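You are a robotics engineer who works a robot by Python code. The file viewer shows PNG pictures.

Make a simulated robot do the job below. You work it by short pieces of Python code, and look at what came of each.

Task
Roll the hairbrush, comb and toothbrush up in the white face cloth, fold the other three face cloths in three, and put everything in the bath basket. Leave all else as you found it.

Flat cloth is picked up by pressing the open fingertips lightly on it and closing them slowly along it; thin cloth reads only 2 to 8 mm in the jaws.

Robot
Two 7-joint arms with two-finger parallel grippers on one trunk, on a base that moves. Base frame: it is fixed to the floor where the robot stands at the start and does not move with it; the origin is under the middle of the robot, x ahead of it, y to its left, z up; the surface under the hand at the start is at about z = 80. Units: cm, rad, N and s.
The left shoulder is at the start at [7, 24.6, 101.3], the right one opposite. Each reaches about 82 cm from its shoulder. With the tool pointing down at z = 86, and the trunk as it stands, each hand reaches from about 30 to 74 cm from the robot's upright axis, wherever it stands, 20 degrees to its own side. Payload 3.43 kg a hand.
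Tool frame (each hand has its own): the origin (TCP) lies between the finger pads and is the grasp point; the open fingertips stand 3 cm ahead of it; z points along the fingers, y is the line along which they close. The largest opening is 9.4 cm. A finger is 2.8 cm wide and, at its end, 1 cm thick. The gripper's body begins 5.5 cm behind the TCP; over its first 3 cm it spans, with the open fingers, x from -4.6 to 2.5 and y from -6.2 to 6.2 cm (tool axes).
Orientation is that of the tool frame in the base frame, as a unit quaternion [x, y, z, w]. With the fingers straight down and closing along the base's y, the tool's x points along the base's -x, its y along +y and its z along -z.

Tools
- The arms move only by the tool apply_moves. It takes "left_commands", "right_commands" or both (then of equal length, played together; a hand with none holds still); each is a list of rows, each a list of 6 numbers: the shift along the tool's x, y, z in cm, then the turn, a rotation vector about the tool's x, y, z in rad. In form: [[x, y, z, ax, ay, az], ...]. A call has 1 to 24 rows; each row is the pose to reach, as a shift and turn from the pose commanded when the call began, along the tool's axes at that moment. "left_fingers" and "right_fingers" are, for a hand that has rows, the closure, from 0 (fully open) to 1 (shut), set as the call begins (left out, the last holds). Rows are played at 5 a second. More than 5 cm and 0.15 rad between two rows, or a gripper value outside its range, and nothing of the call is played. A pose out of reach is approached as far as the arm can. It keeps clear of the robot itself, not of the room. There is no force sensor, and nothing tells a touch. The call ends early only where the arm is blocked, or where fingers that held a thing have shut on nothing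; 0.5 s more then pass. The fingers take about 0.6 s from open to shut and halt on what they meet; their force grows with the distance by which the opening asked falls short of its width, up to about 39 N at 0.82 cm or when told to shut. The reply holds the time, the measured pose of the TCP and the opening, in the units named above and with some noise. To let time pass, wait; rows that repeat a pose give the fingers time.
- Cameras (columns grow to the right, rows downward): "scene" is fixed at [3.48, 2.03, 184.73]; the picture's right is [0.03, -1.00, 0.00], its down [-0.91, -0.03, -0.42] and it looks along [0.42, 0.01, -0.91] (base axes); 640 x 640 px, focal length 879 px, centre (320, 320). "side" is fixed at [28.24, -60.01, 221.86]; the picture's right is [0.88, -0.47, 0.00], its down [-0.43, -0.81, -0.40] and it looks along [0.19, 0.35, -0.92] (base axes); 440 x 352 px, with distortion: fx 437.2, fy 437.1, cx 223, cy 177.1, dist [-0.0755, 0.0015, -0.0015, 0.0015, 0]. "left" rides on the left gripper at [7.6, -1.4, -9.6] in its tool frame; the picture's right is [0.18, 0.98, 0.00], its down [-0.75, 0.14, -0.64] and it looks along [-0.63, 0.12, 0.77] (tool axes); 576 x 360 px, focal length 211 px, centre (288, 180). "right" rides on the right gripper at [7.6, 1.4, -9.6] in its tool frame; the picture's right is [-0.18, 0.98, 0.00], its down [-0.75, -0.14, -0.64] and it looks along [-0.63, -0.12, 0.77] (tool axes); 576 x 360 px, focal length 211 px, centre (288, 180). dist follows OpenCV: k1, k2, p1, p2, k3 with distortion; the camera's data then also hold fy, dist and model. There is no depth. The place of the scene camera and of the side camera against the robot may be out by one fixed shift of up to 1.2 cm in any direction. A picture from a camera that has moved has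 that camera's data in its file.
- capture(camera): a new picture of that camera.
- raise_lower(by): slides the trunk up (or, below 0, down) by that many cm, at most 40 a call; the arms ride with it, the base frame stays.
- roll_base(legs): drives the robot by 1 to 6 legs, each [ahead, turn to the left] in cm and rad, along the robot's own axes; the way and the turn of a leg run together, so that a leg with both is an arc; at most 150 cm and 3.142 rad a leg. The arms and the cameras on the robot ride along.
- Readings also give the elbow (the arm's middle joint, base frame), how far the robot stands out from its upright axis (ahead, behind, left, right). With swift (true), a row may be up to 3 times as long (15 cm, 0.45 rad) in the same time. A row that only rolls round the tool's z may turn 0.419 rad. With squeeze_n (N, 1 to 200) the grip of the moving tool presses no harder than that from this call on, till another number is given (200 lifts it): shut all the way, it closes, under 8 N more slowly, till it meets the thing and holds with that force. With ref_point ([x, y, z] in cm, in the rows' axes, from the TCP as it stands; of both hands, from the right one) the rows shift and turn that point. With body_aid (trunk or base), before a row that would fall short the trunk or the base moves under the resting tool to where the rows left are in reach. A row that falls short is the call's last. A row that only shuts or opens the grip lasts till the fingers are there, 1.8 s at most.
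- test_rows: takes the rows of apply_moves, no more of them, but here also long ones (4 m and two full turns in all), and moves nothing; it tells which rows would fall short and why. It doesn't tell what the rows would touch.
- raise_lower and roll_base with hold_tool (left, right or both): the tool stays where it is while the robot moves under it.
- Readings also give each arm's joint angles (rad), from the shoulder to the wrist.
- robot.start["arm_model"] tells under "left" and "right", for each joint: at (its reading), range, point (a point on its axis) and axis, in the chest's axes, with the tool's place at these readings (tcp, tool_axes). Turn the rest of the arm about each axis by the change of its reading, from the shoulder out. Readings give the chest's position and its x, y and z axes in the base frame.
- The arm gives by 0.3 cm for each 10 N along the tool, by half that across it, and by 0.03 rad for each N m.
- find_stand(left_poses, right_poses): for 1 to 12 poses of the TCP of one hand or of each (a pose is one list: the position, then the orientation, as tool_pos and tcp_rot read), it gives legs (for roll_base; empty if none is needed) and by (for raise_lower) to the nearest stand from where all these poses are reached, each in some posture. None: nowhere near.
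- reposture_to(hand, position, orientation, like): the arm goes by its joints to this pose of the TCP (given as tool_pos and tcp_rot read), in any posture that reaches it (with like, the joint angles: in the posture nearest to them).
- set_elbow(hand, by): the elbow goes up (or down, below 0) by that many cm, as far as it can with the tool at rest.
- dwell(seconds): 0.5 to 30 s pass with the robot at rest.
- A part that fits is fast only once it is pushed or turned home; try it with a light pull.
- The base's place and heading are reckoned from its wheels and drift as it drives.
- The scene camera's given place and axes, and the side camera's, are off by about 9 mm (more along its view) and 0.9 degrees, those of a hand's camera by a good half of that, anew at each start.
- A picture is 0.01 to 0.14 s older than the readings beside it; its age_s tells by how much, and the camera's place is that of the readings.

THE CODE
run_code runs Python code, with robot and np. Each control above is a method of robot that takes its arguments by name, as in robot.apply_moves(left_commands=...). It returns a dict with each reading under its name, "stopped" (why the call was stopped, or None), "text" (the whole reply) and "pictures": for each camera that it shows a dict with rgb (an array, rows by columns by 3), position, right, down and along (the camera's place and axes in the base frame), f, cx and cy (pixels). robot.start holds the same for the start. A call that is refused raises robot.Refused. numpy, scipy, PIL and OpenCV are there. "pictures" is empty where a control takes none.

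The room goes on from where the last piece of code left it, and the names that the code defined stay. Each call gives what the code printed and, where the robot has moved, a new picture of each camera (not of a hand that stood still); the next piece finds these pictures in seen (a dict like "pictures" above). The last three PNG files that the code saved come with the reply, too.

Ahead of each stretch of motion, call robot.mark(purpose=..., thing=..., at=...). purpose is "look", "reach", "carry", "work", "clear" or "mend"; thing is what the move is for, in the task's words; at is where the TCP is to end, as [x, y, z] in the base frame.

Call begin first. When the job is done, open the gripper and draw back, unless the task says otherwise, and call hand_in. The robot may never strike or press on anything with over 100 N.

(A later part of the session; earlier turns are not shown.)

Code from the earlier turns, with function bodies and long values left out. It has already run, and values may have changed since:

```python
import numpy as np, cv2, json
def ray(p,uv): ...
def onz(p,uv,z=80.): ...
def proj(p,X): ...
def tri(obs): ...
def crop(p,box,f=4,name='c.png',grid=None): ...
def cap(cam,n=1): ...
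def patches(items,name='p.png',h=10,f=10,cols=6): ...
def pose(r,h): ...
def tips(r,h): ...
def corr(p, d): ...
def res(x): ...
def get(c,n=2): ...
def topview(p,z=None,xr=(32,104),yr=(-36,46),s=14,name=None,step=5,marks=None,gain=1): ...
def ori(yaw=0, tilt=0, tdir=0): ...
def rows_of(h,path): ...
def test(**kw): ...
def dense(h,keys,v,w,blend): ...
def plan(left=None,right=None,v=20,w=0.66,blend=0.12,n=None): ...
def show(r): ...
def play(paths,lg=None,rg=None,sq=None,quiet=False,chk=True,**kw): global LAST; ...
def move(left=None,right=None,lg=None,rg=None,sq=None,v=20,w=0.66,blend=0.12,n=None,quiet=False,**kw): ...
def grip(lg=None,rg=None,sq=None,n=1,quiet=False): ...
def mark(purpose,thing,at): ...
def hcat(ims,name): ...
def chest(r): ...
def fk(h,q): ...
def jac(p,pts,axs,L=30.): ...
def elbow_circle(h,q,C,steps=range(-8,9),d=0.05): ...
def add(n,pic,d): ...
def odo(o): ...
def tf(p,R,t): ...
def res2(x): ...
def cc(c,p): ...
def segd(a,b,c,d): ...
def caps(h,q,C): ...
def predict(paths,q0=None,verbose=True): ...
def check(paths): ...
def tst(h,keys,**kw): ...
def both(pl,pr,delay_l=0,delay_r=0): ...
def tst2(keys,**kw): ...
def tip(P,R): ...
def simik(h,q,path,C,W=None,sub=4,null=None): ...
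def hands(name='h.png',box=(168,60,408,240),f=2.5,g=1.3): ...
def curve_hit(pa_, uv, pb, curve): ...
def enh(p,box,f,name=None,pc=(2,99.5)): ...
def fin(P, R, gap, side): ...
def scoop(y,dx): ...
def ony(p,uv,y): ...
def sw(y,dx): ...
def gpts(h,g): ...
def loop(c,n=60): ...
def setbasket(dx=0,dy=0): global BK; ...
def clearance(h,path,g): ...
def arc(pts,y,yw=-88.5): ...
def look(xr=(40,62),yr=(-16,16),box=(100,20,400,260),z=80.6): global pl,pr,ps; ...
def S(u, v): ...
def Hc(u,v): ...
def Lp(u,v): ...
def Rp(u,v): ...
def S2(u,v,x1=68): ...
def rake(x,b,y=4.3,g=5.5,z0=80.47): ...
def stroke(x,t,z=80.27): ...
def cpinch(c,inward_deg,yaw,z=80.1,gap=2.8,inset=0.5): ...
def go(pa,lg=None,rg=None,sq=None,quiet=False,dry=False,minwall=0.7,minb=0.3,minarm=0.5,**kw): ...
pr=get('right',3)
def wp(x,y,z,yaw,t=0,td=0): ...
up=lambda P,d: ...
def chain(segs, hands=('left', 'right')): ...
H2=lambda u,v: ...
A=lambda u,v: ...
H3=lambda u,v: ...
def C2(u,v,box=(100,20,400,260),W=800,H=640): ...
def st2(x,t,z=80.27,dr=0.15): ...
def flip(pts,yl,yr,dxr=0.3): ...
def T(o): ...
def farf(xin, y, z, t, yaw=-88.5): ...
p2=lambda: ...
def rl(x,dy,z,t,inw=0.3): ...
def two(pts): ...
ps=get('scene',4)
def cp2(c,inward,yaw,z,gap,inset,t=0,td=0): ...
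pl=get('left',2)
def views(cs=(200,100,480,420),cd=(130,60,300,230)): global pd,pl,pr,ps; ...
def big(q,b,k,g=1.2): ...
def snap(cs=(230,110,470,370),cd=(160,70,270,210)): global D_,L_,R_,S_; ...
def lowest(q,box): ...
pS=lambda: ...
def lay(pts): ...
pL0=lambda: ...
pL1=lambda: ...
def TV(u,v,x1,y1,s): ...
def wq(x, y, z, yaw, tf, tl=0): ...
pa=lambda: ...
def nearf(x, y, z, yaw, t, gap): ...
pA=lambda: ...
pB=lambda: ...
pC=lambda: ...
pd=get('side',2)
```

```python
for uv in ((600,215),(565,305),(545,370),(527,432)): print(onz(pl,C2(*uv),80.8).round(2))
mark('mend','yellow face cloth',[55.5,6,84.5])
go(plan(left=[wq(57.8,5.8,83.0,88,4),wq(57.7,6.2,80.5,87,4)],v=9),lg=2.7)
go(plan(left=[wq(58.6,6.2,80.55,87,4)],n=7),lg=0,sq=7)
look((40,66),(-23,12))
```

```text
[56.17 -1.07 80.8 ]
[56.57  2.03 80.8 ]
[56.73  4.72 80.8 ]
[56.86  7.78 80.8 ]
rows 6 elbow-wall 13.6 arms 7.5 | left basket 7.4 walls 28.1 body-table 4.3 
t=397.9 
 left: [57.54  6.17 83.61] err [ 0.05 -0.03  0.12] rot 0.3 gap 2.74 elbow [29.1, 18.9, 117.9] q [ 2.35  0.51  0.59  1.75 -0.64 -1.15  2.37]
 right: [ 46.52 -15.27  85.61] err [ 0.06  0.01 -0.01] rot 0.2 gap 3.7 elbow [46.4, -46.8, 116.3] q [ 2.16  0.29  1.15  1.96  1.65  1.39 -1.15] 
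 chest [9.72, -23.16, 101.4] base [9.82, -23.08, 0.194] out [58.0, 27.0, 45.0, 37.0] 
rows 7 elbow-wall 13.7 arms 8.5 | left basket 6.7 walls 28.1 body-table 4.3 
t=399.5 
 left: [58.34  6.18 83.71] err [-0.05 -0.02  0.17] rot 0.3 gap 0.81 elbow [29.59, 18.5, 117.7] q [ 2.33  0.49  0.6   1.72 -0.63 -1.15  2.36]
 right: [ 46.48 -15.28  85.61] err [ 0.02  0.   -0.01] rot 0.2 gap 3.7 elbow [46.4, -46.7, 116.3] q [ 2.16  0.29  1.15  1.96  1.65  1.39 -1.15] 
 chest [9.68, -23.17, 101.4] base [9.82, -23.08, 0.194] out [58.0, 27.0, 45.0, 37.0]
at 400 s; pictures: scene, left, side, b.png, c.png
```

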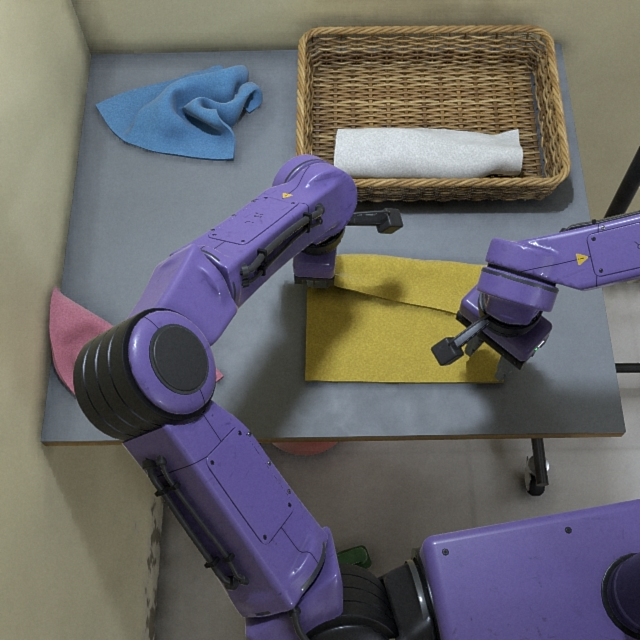

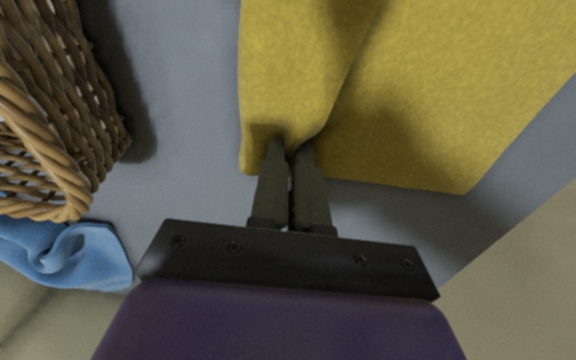

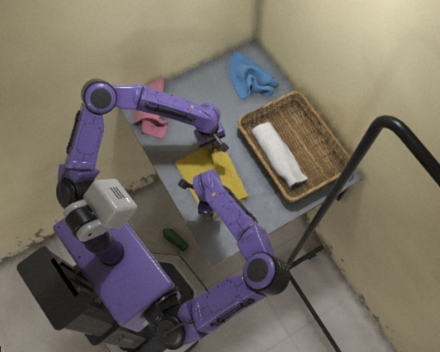

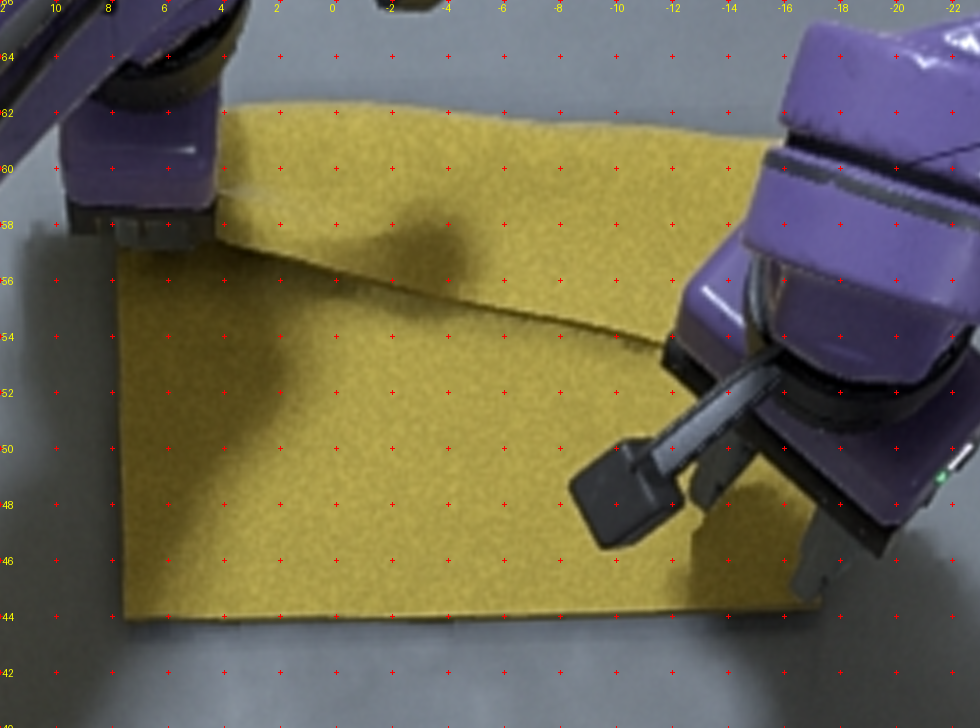

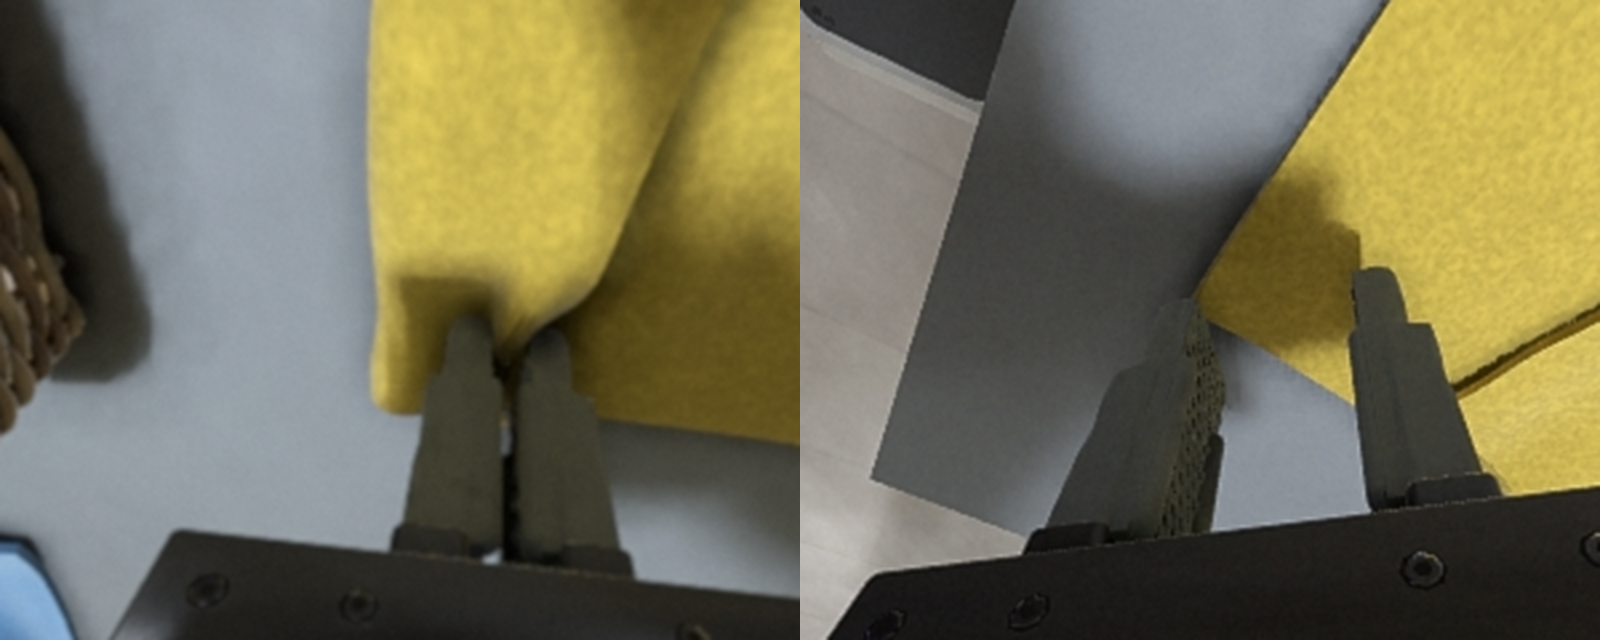

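```python
grip(lg=0,sq=20,quiet=True)
go(plan(left=[wq(58.4,6.15,81.9,88,9),wq(55.3,5.7,82.0,90,22)],v=6,w=0.5))
look((40,66),(-23,12))
```

```text
rows 7 elbow-wall 12.5 arms 5.6 | left basket 7.0 walls 28.1 body-table 4.7 
t=402.0 
 left: [54.17  5.77 84.83] err [-0.01  0.07  0.05] rot 0.2 gap 0.41 elbow [23.2, 19.9, 121.6] q [ 2.62  0.58  0.41  2.14 -1.13 -0.73  2.66]
 right: [ 46.53 -15.26  85.59] err [ 0.07  0.02 -0.03] rot 0.3 gap 3.7 elbow [46.4, -46.8, 116.3] q [ 2.16  0.29  1.15  1.96  1.65  1.39 -1.15] 
 chest [9.74, -23.15, 101.39] base [9.82, -23.08, 0.194] out [52.0, 27.0, 47.0, 37.0]
at 402 s; pictures: scene, left, side, b.png, c.png
```

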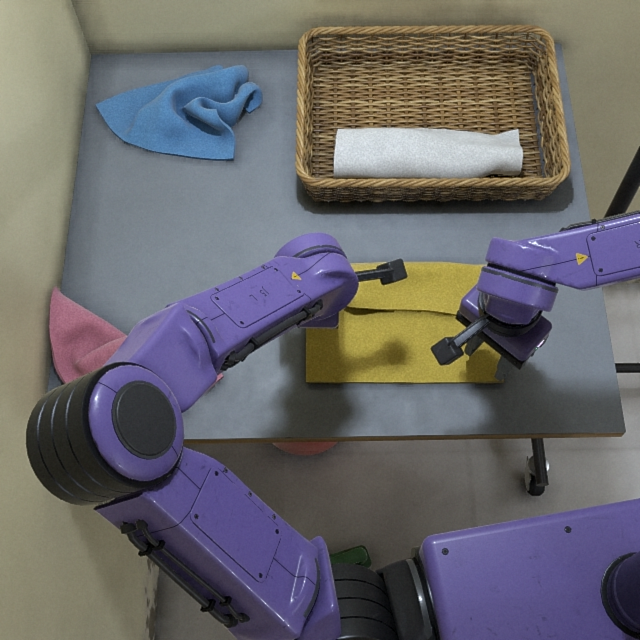

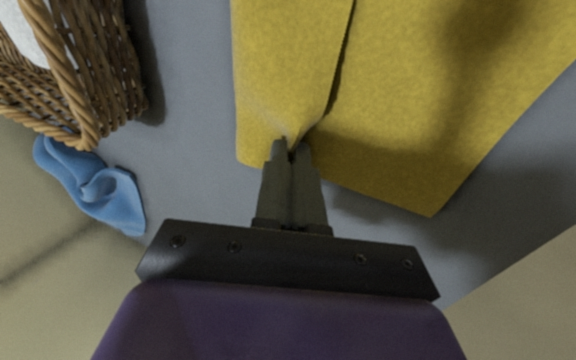

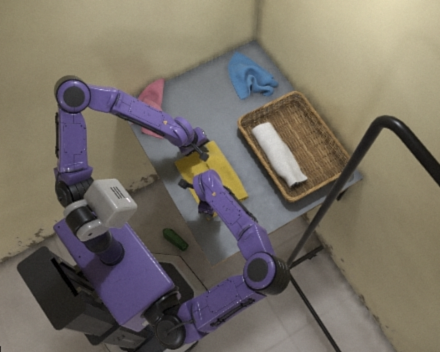

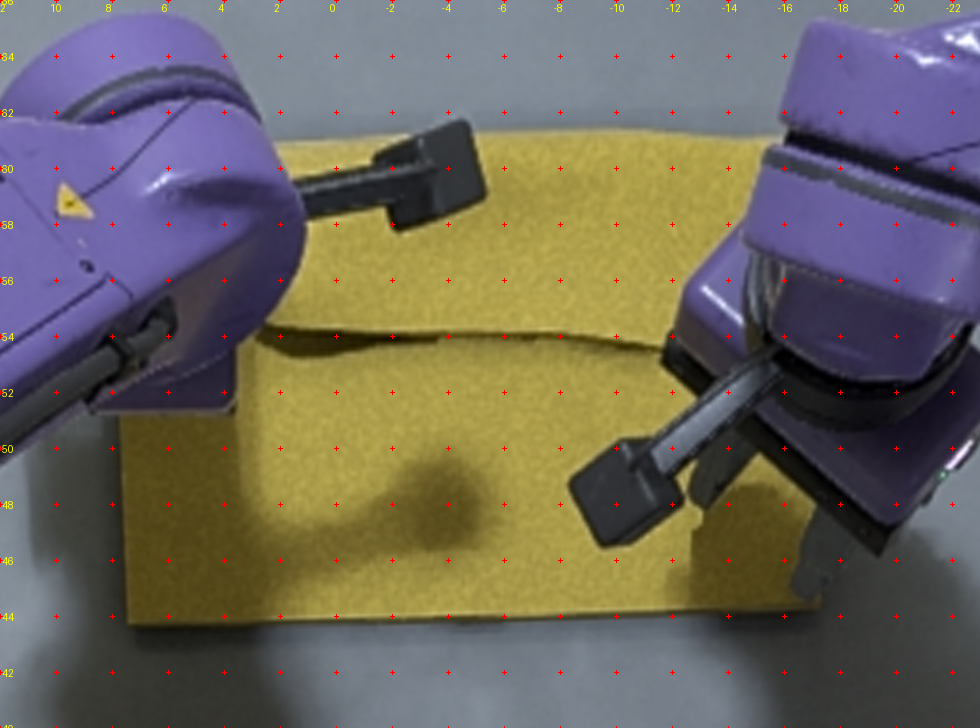

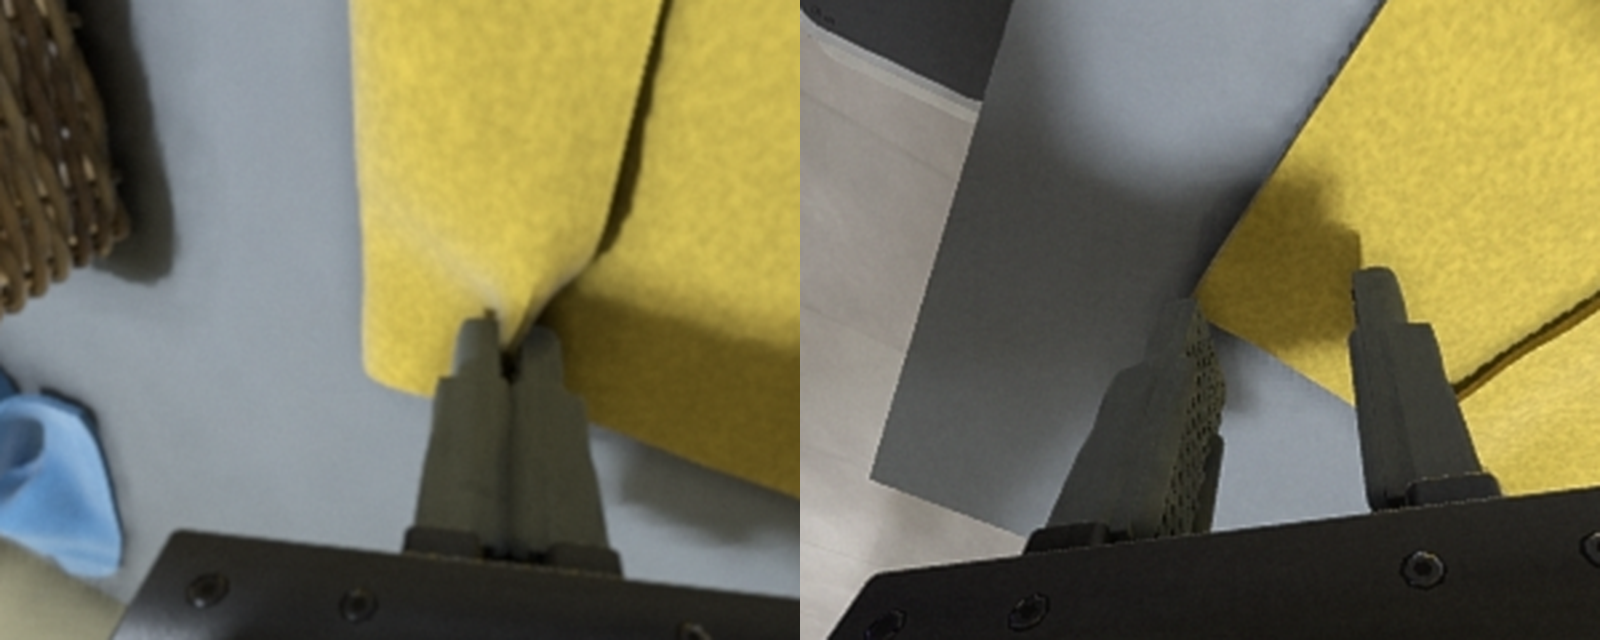

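```python
mark('clear','yellow face cloth',[52,5.7,87])
go(plan(left=[wq(54.8,5.7,82.4,89,21)],n=2),lg=2.2,quiet=True)
cL=np.array([43.75,7.4]);cR=np.array([44.3,-17.4])
PL=cp2(cL,-44,46,80.08,3.6,0.9);PR=cp2(cR,46,-44,80.02,3.6,0.9)
mark('reach','yellow face cloth',PL[0].round(1).tolist())
go(plan(left=[wq(52.5,5.8,84.0,80,15),wq(48.5,5.7,84.0,60,6),up(PL,2.4)],right=[up(PR,2.4)],v=13),lg=3.6,rg=3.6)
look((40,66),(-23,12))
```

```text
rows 2 elbow-wall 12.2 arms 5.5 | left basket 12.5 walls 28.2 body-table 5.0 
rows 9 elbow-wall 8.5 arms 3.1 | left basket 12.4 walls 27.3 body-table 5.3 | right basket 17.0 walls 46.4 body-table 6.5 
t=405.2 
 left: [45.7   5.6  85.53] err [0.01 0.08 0.05] rot 0.3 gap 3.63 elbow [21.3, 23.8, 118.7] q [ 2.58  0.77  0.56  2.18 -0.72 -1.29  1.89]
 right: [ 46.23 -15.41  85.45] err [0.05 0.05 0.03] rot 0.2 gap 3.7 elbow [46.4, -46.9, 116.3] q [ 2.16  0.3   1.14  1.98  1.65  1.38 -1.11] 
 chest [9.73, -23.15, 101.42] base [9.82, -23.08, 0.194] out [47.0, 27.0, 52.0, 37.0]
at 405 s; pictures: scene, left, side, b.png, c.png
```

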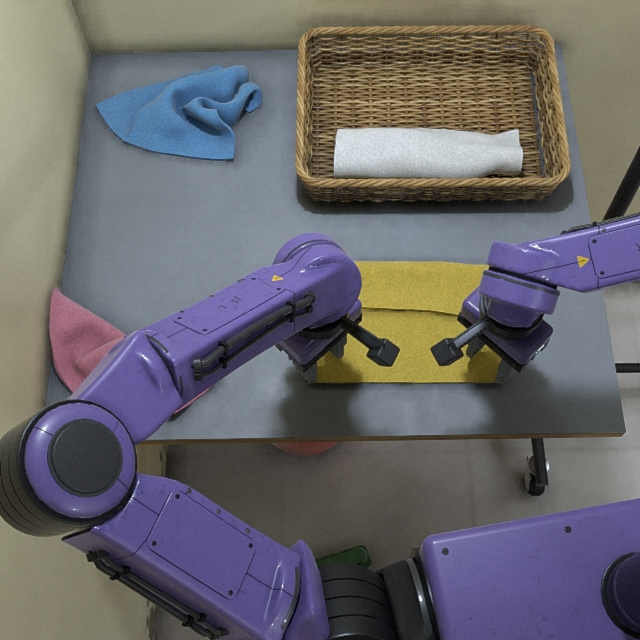

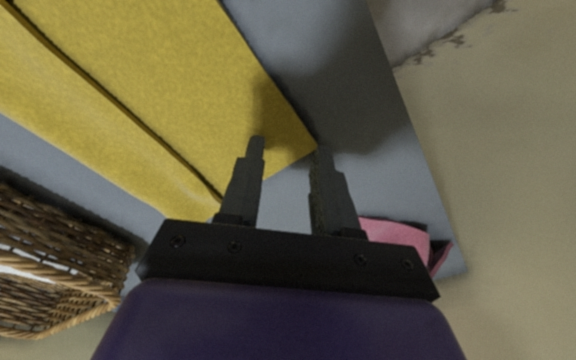

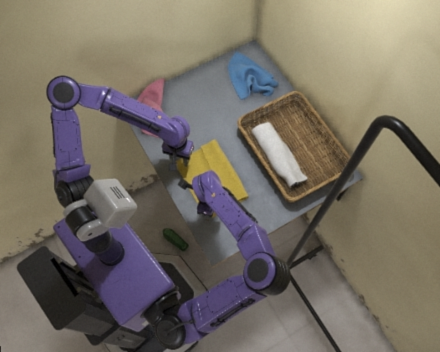

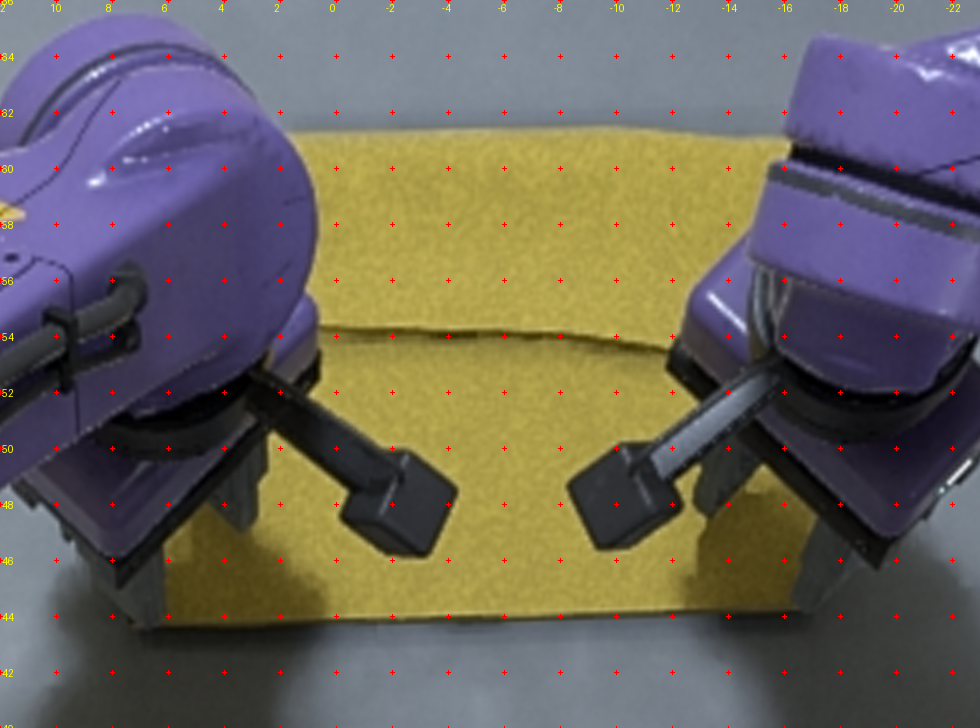

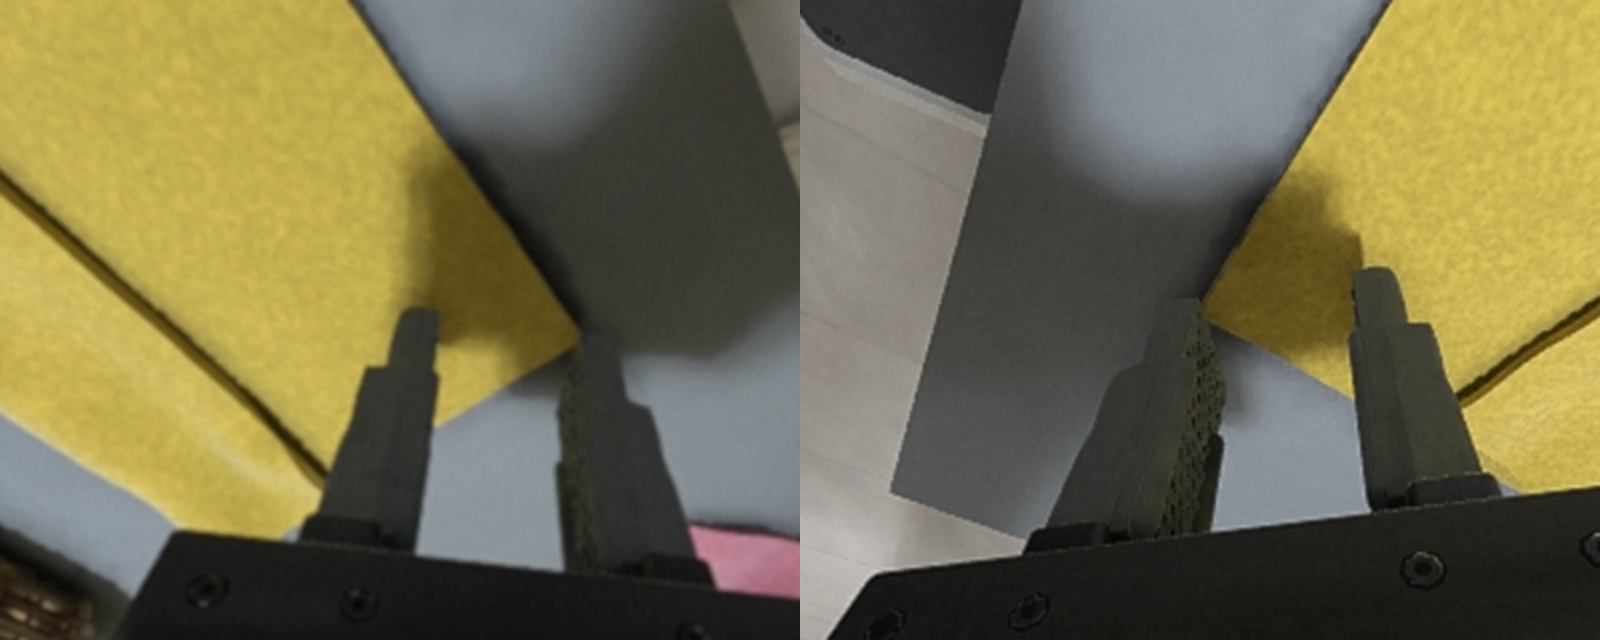

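```python
a=onz(pl,C2(584,336),80.33);b=onz(pr,C2(393,314),80.33);print(a.round(2),b.round(2))
cL=0.5*(a[:2]+[43.65,7.35]);cR=0.5*(b[:2]+[44.3,-17.3])
PL=cp2(cL,-44,46,80.07,3.6,1.0);PR=cp2(cR,46,-44,80.02,3.7,0.95)
go(plan(left=[PL],right=[PR],v=8),quiet=True)
mark('work','yellow face cloth',PL[0].round(1).tolist())
grip(lg=0,rg=0,sq=7)
look((40,66),(-23,12))
```

```text
[43.84  7.33 80.33] [ 44.39 -17.44  80.33]
rows 4 elbow-wall 8.4 arms 3.1 | left basket 16.7 walls 27.3 body-table 4.1 | right basket 16.5 walls 46.3 body-table 4.1 
t=409.3 
 left: [45.81  5.32 83.36] err [ 0.05 -0.08  0.29] rot 0.4 gap 0.0 elbow [22.4, 23.8, 117.9] q [ 2.53  0.76  0.55  2.19 -0.79 -1.22  1.9 ]
 right: [ 46.33 -15.23  83.25] err [0.04 0.13 0.23] rot 0.3 gap 0.63 elbow [47.0, -46.2, 115.3] q [ 2.12  0.28  1.12  1.97  1.61  1.33 -1.07] 
 chest [9.63, -23.17, 101.4] base [9.82, -23.08, 0.194] out [47.0, 27.0, 51.0, 37.0]
at 409 s; pictures: scene, right, left, side, b.png, c.png
```

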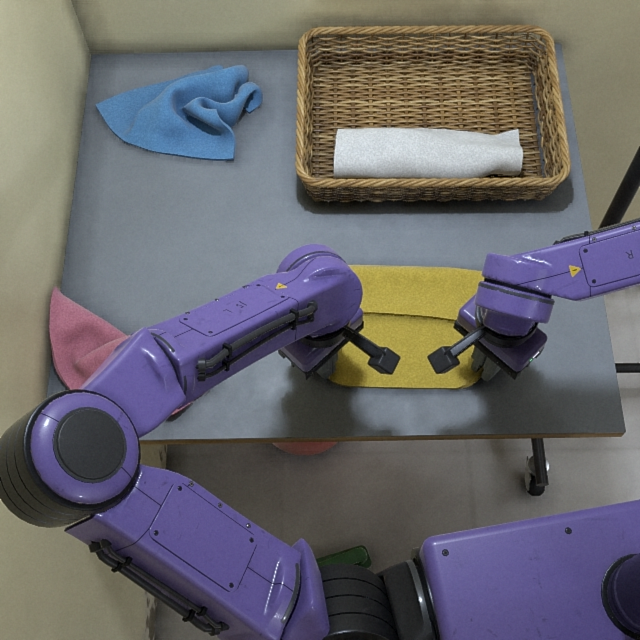

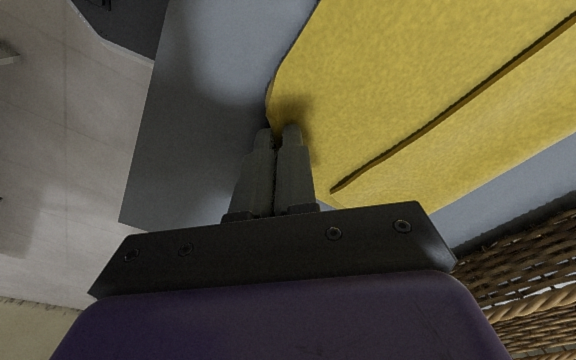

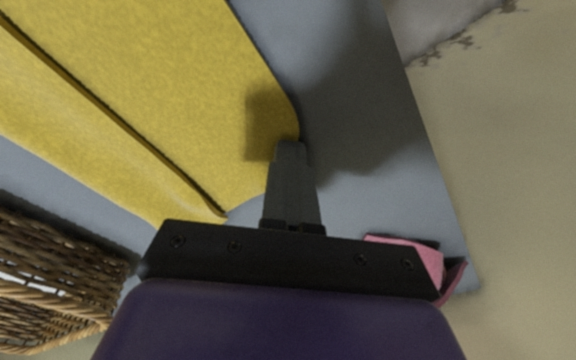

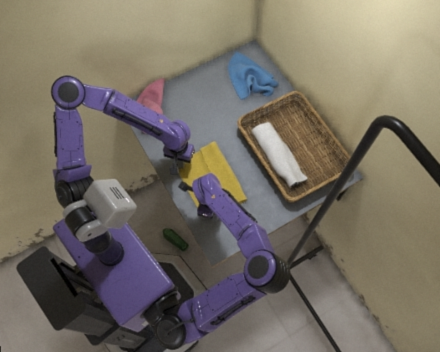

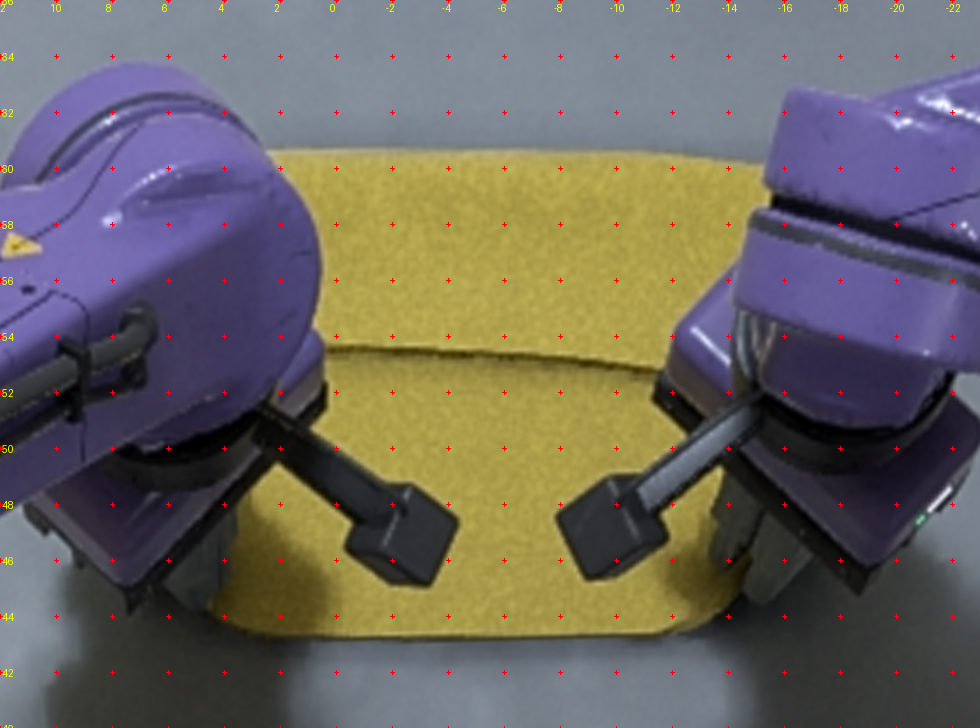

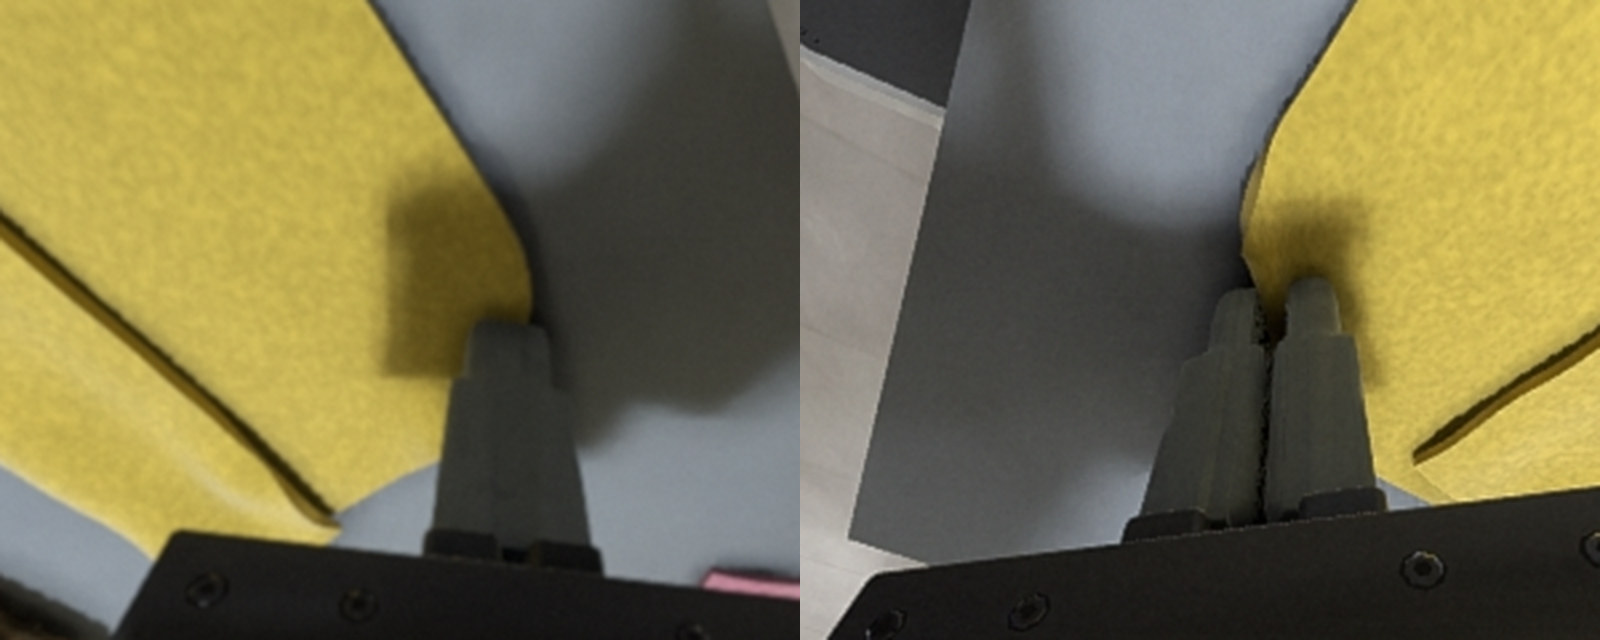

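```python
mark('mend','yellow face cloth',[45.8,5,85.4])
go(plan(left=[wp(45.75,5.4,81.8,46)],v=10),quiet=True)
go(plan(left=[wp(45.9,5.0,82.4,48)],n=2),lg=3.8)
look((40,66),(-23,12))
```

```text
rows 3 elbow-wall 8.5 arms 3.1 | left basket 16.7 walls 27.4 body-table 4.6 
rows 2 elbow-wall 8.8 arms 2.8 | left basket 17.0 walls 27.6 body-table 6.1 
t=411.0 
 left: [45.93  5.08 85.49] err [0.03 0.08 0.09] rot 0.3 gap 3.81 elbow [21.7, 23.2, 119.1] q [ 2.58  0.74  0.56  2.18 -0.71 -1.26  1.92]
 right: [ 46.33 -15.22  83.25] err [0.04 0.14 0.23] rot 0.2 gap 0.63 elbow [47.0, -46.2, 115.3] q [ 2.12  0.27  1.12  1.97  1.61  1.34 -1.07] 
 chest [9.68, -23.15, 101.4] base [9.82, -23.08, 0.194] out [47.0, 27.0, 51.0, 36.0]
at 411 s; pictures: scene, left, side, b.png, c.png
```

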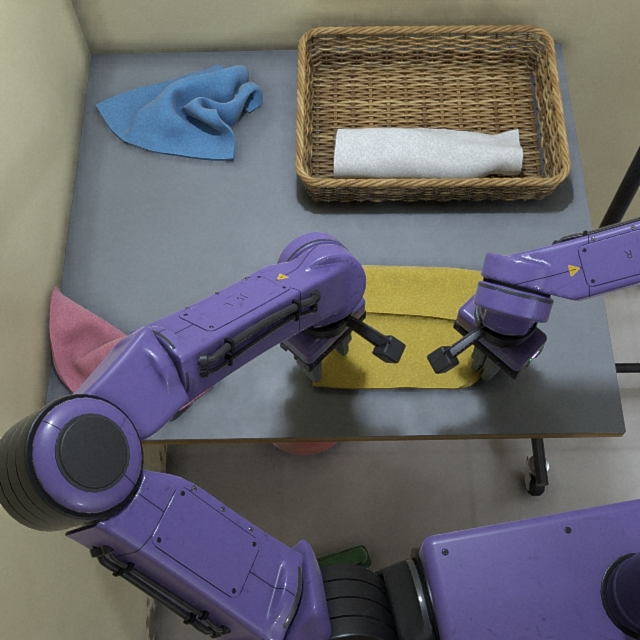

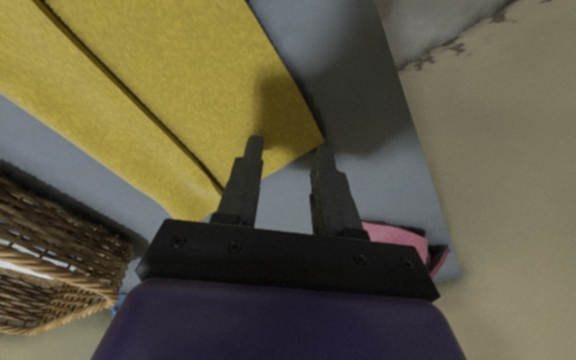

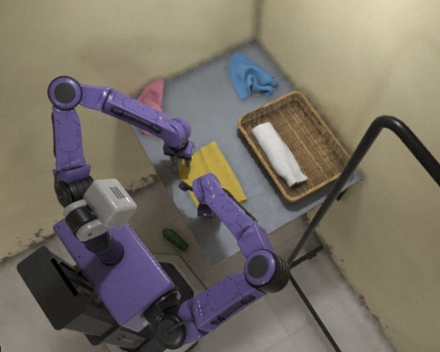

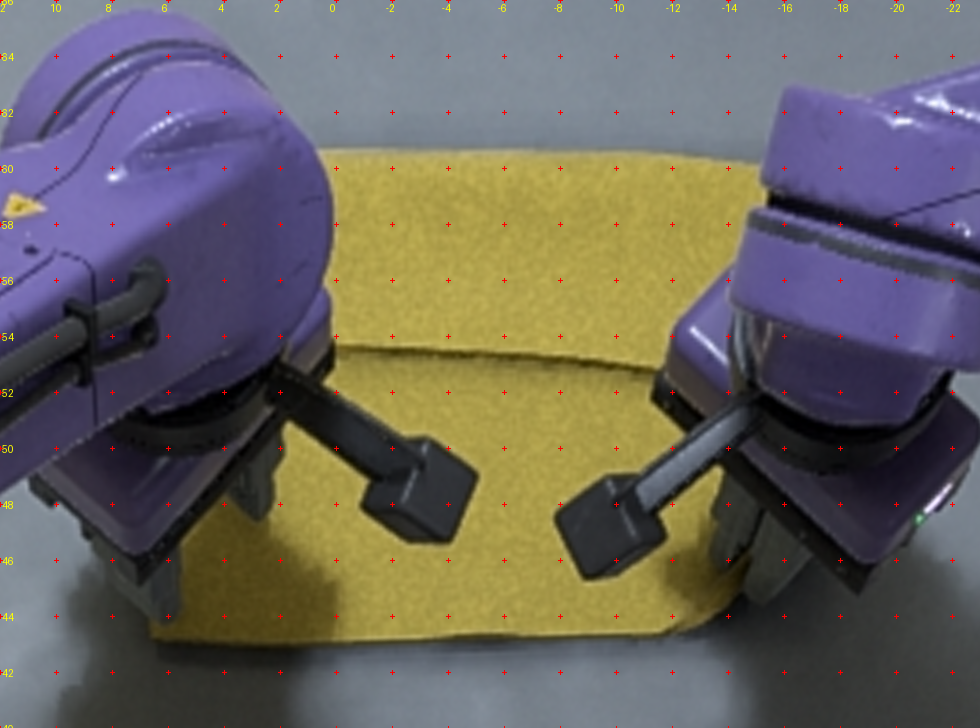

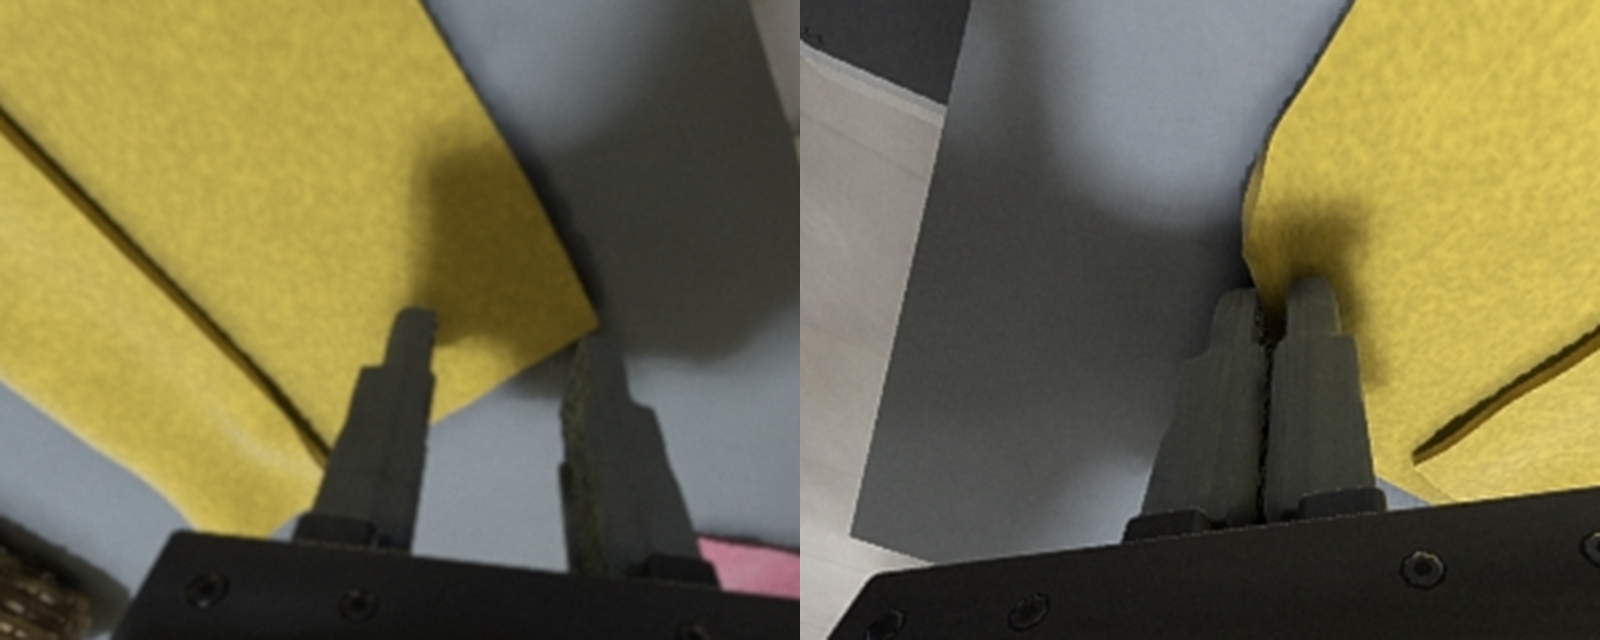

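```python
a=onz(pl,C2(599,323),80.33);print(a.round(2));cL=0.5*(a[:2]+[43.25,6.6])
PL=cp2(cL,-42,48,80.07,3.8,0.9);d=np.array([np.cos(np.radians(-42)),np.sin(np.radians(-42)),0])
go(plan(left=[PL],v=8),quiet=True)
go(plan(left=[(PL[0]+1.2*d,PL[1])],n=10),lg=0,sq=7)
look((40,66),(-23,12))
```

```text
[43.45  6.53 80.33]
rows 4 elbow-wall 9.1 arms 2.2 | left basket 17.0 walls 27.9 body-table 4.1 
rows 10 elbow-wall 9.0 arms 1.4 | left basket 16.1 walls 28.2 body-table 4.1 
t=414.7 
 left: [46.29  3.89 83.37] err [-0.03  0.    0.3 ] rot 0.2 gap 0.41 elbow [23.7, 22.5, 118.7] q [ 2.51  0.7   0.58  2.17 -0.77 -1.2   1.95]
 right: [ 46.32 -15.23  83.25] err [0.03 0.13 0.23] rot 0.2 gap 0.63 elbow [47.0, -46.1, 115.3] q [ 2.12  0.27  1.11  1.97  1.61  1.34 -1.07] 
 chest [9.64, -23.16, 101.46] base [9.82, -23.08, 0.194] out [47.0, 27.0, 50.0, 36.0]
at 415 s; pictures: scene, left, side, b.png, c.png
```

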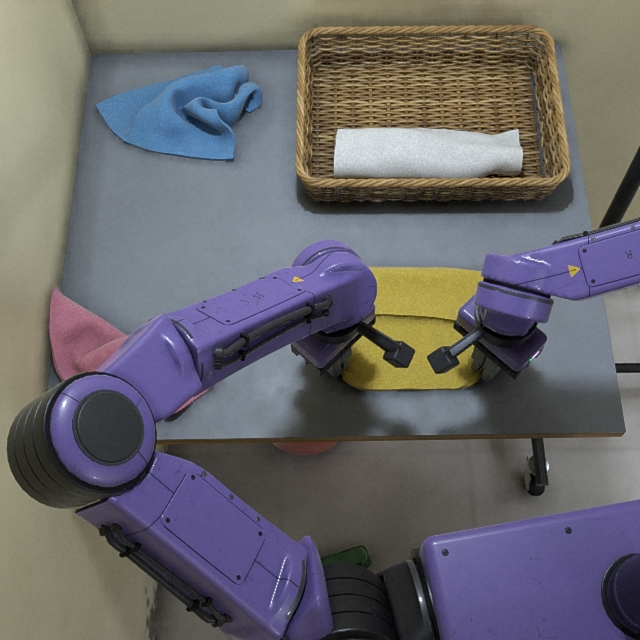

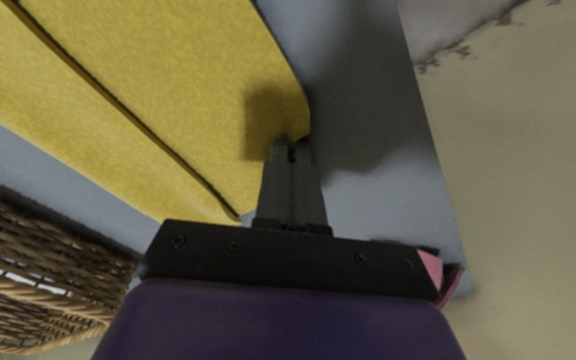

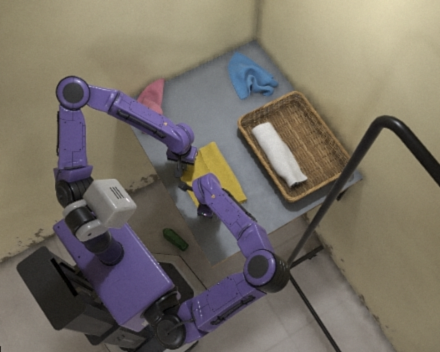

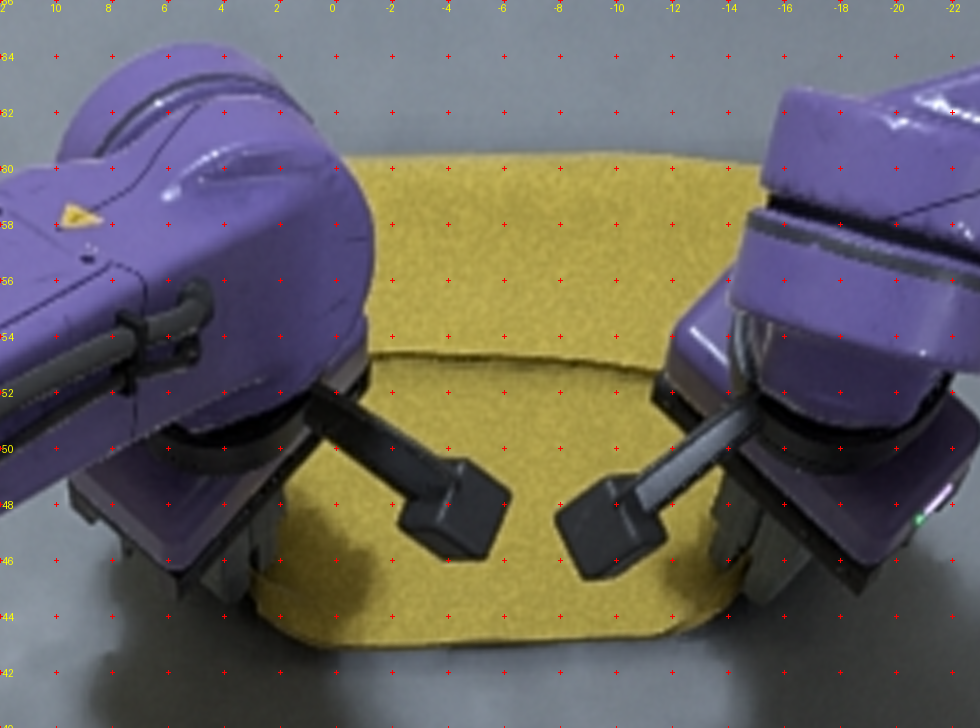

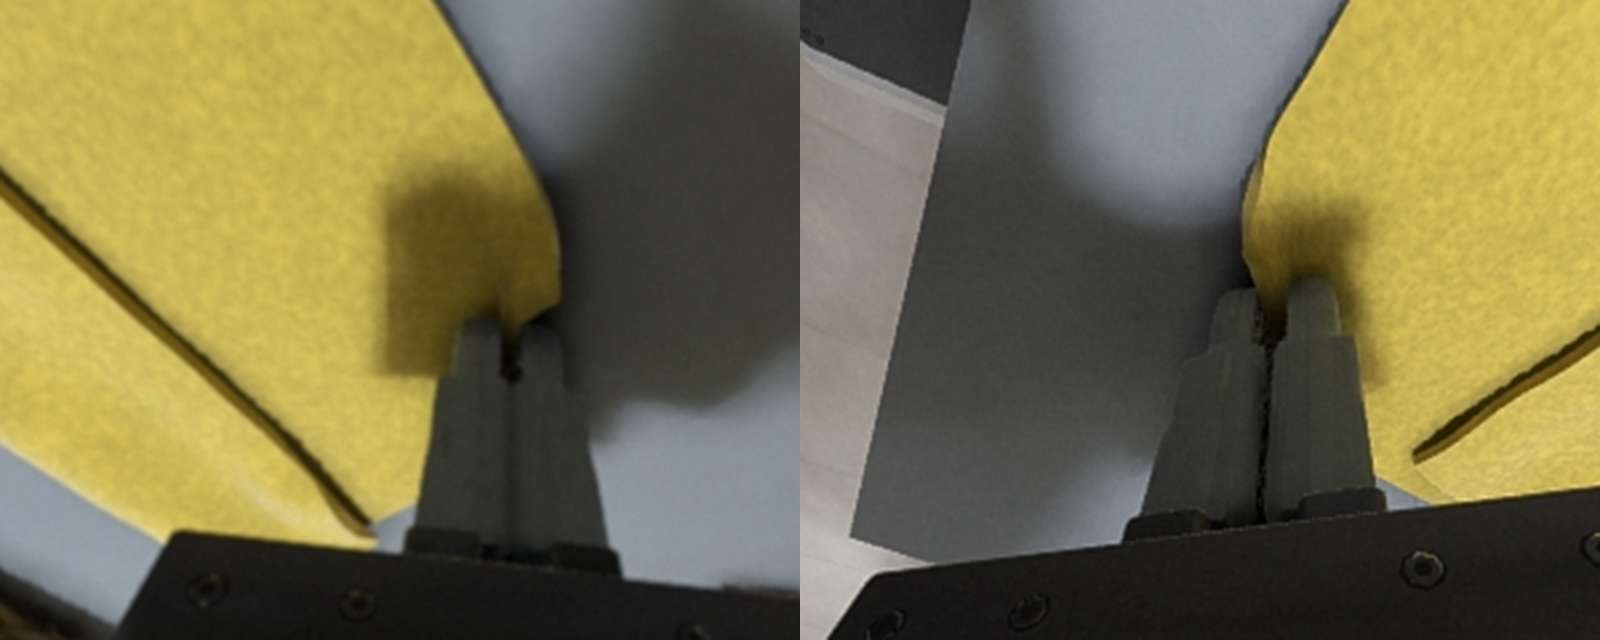

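```python
mark('work','yellow face cloth',[57.8,4,85.6])
pts=[(46.5,81.4,50,0,4),(47.8,84.2,63,0,12),(50.5,85.8,80,-3,17),(53.5,85.6,98,-9,17),(55.6,84.3,113,-16,13),(56.7,82.9,124,-22,9)]
L=[wq(x,3.95,z,yw,tf,-tl) for x,z,yw,tf,tl in pts];R=[wq(x,-15.35,z,4-yw if i<2 else 2-yw,tf,tl) for i,(x,z,yw,tf,tl) in enumerate(pts)]
pF=lambda:plan(L,R,v=9,w=0.6)
print(go(pF(),dry=True))
```

```text
rows 16 elbow-wall 7.6 arms 2.1 | left basket 4.6 walls 23.9 body-table 4.5 | right basket 5.0 walls 29.4 body-table 4.5 
{'wall': np.float64(7.626980833056648), 'arm': np.float64(2.0589904741788043), 'q': {'left': array([ 2.21,  0.23,  0.47,  1.29,  0.19, -1.73,  2.84]), 'right': array([ 1.95,  0.33,  1.09,  1.41,  1.94,  1.6 , -0.45])}}
at 415 s; pictures: scene, side
```

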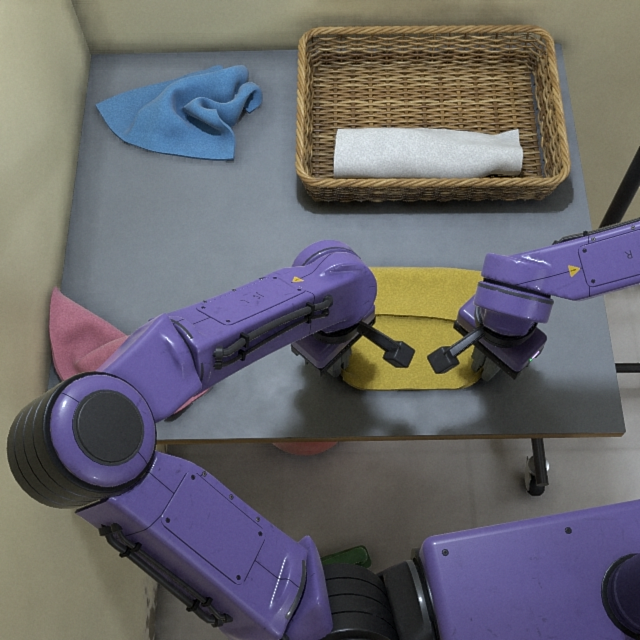

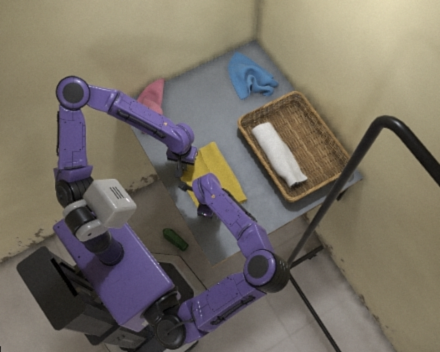

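```python
go(pF(),lg=0,rg=0,sq=20)
look((44,68),(-23,12))
```

```text
rows 16 elbow-wall 7.6 arms 2.1 | left basket 4.6 walls 23.9 body-table 4.5 | right basket 5.0 walls 29.4 body-table 4.5 
t=418.5 
 left: [57.85  4.46 85.69] err [0.03 0.05 0.04] rot 0.2 gap 0.26 elbow [34.6, 11.5, 116.9] q [ 2.23  0.2   0.42  1.29  0.24 -1.72  2.8 ]
 right: [ 57.91 -15.79  85.56] err [ 0.09  0.02 -0.09] rot 0.3 gap 0.48 elbow [49.0, -47.1, 110.7] q [ 1.95  0.32  1.09  1.41  1.95  1.61 -0.45] 
 chest [9.72, -23.14, 101.49] base [9.82, -23.08, 0.194] out [66.0, 27.0, 36.0, 39.0]
at 418 s; pictures: scene, right, left, side, b.png, c.png
```

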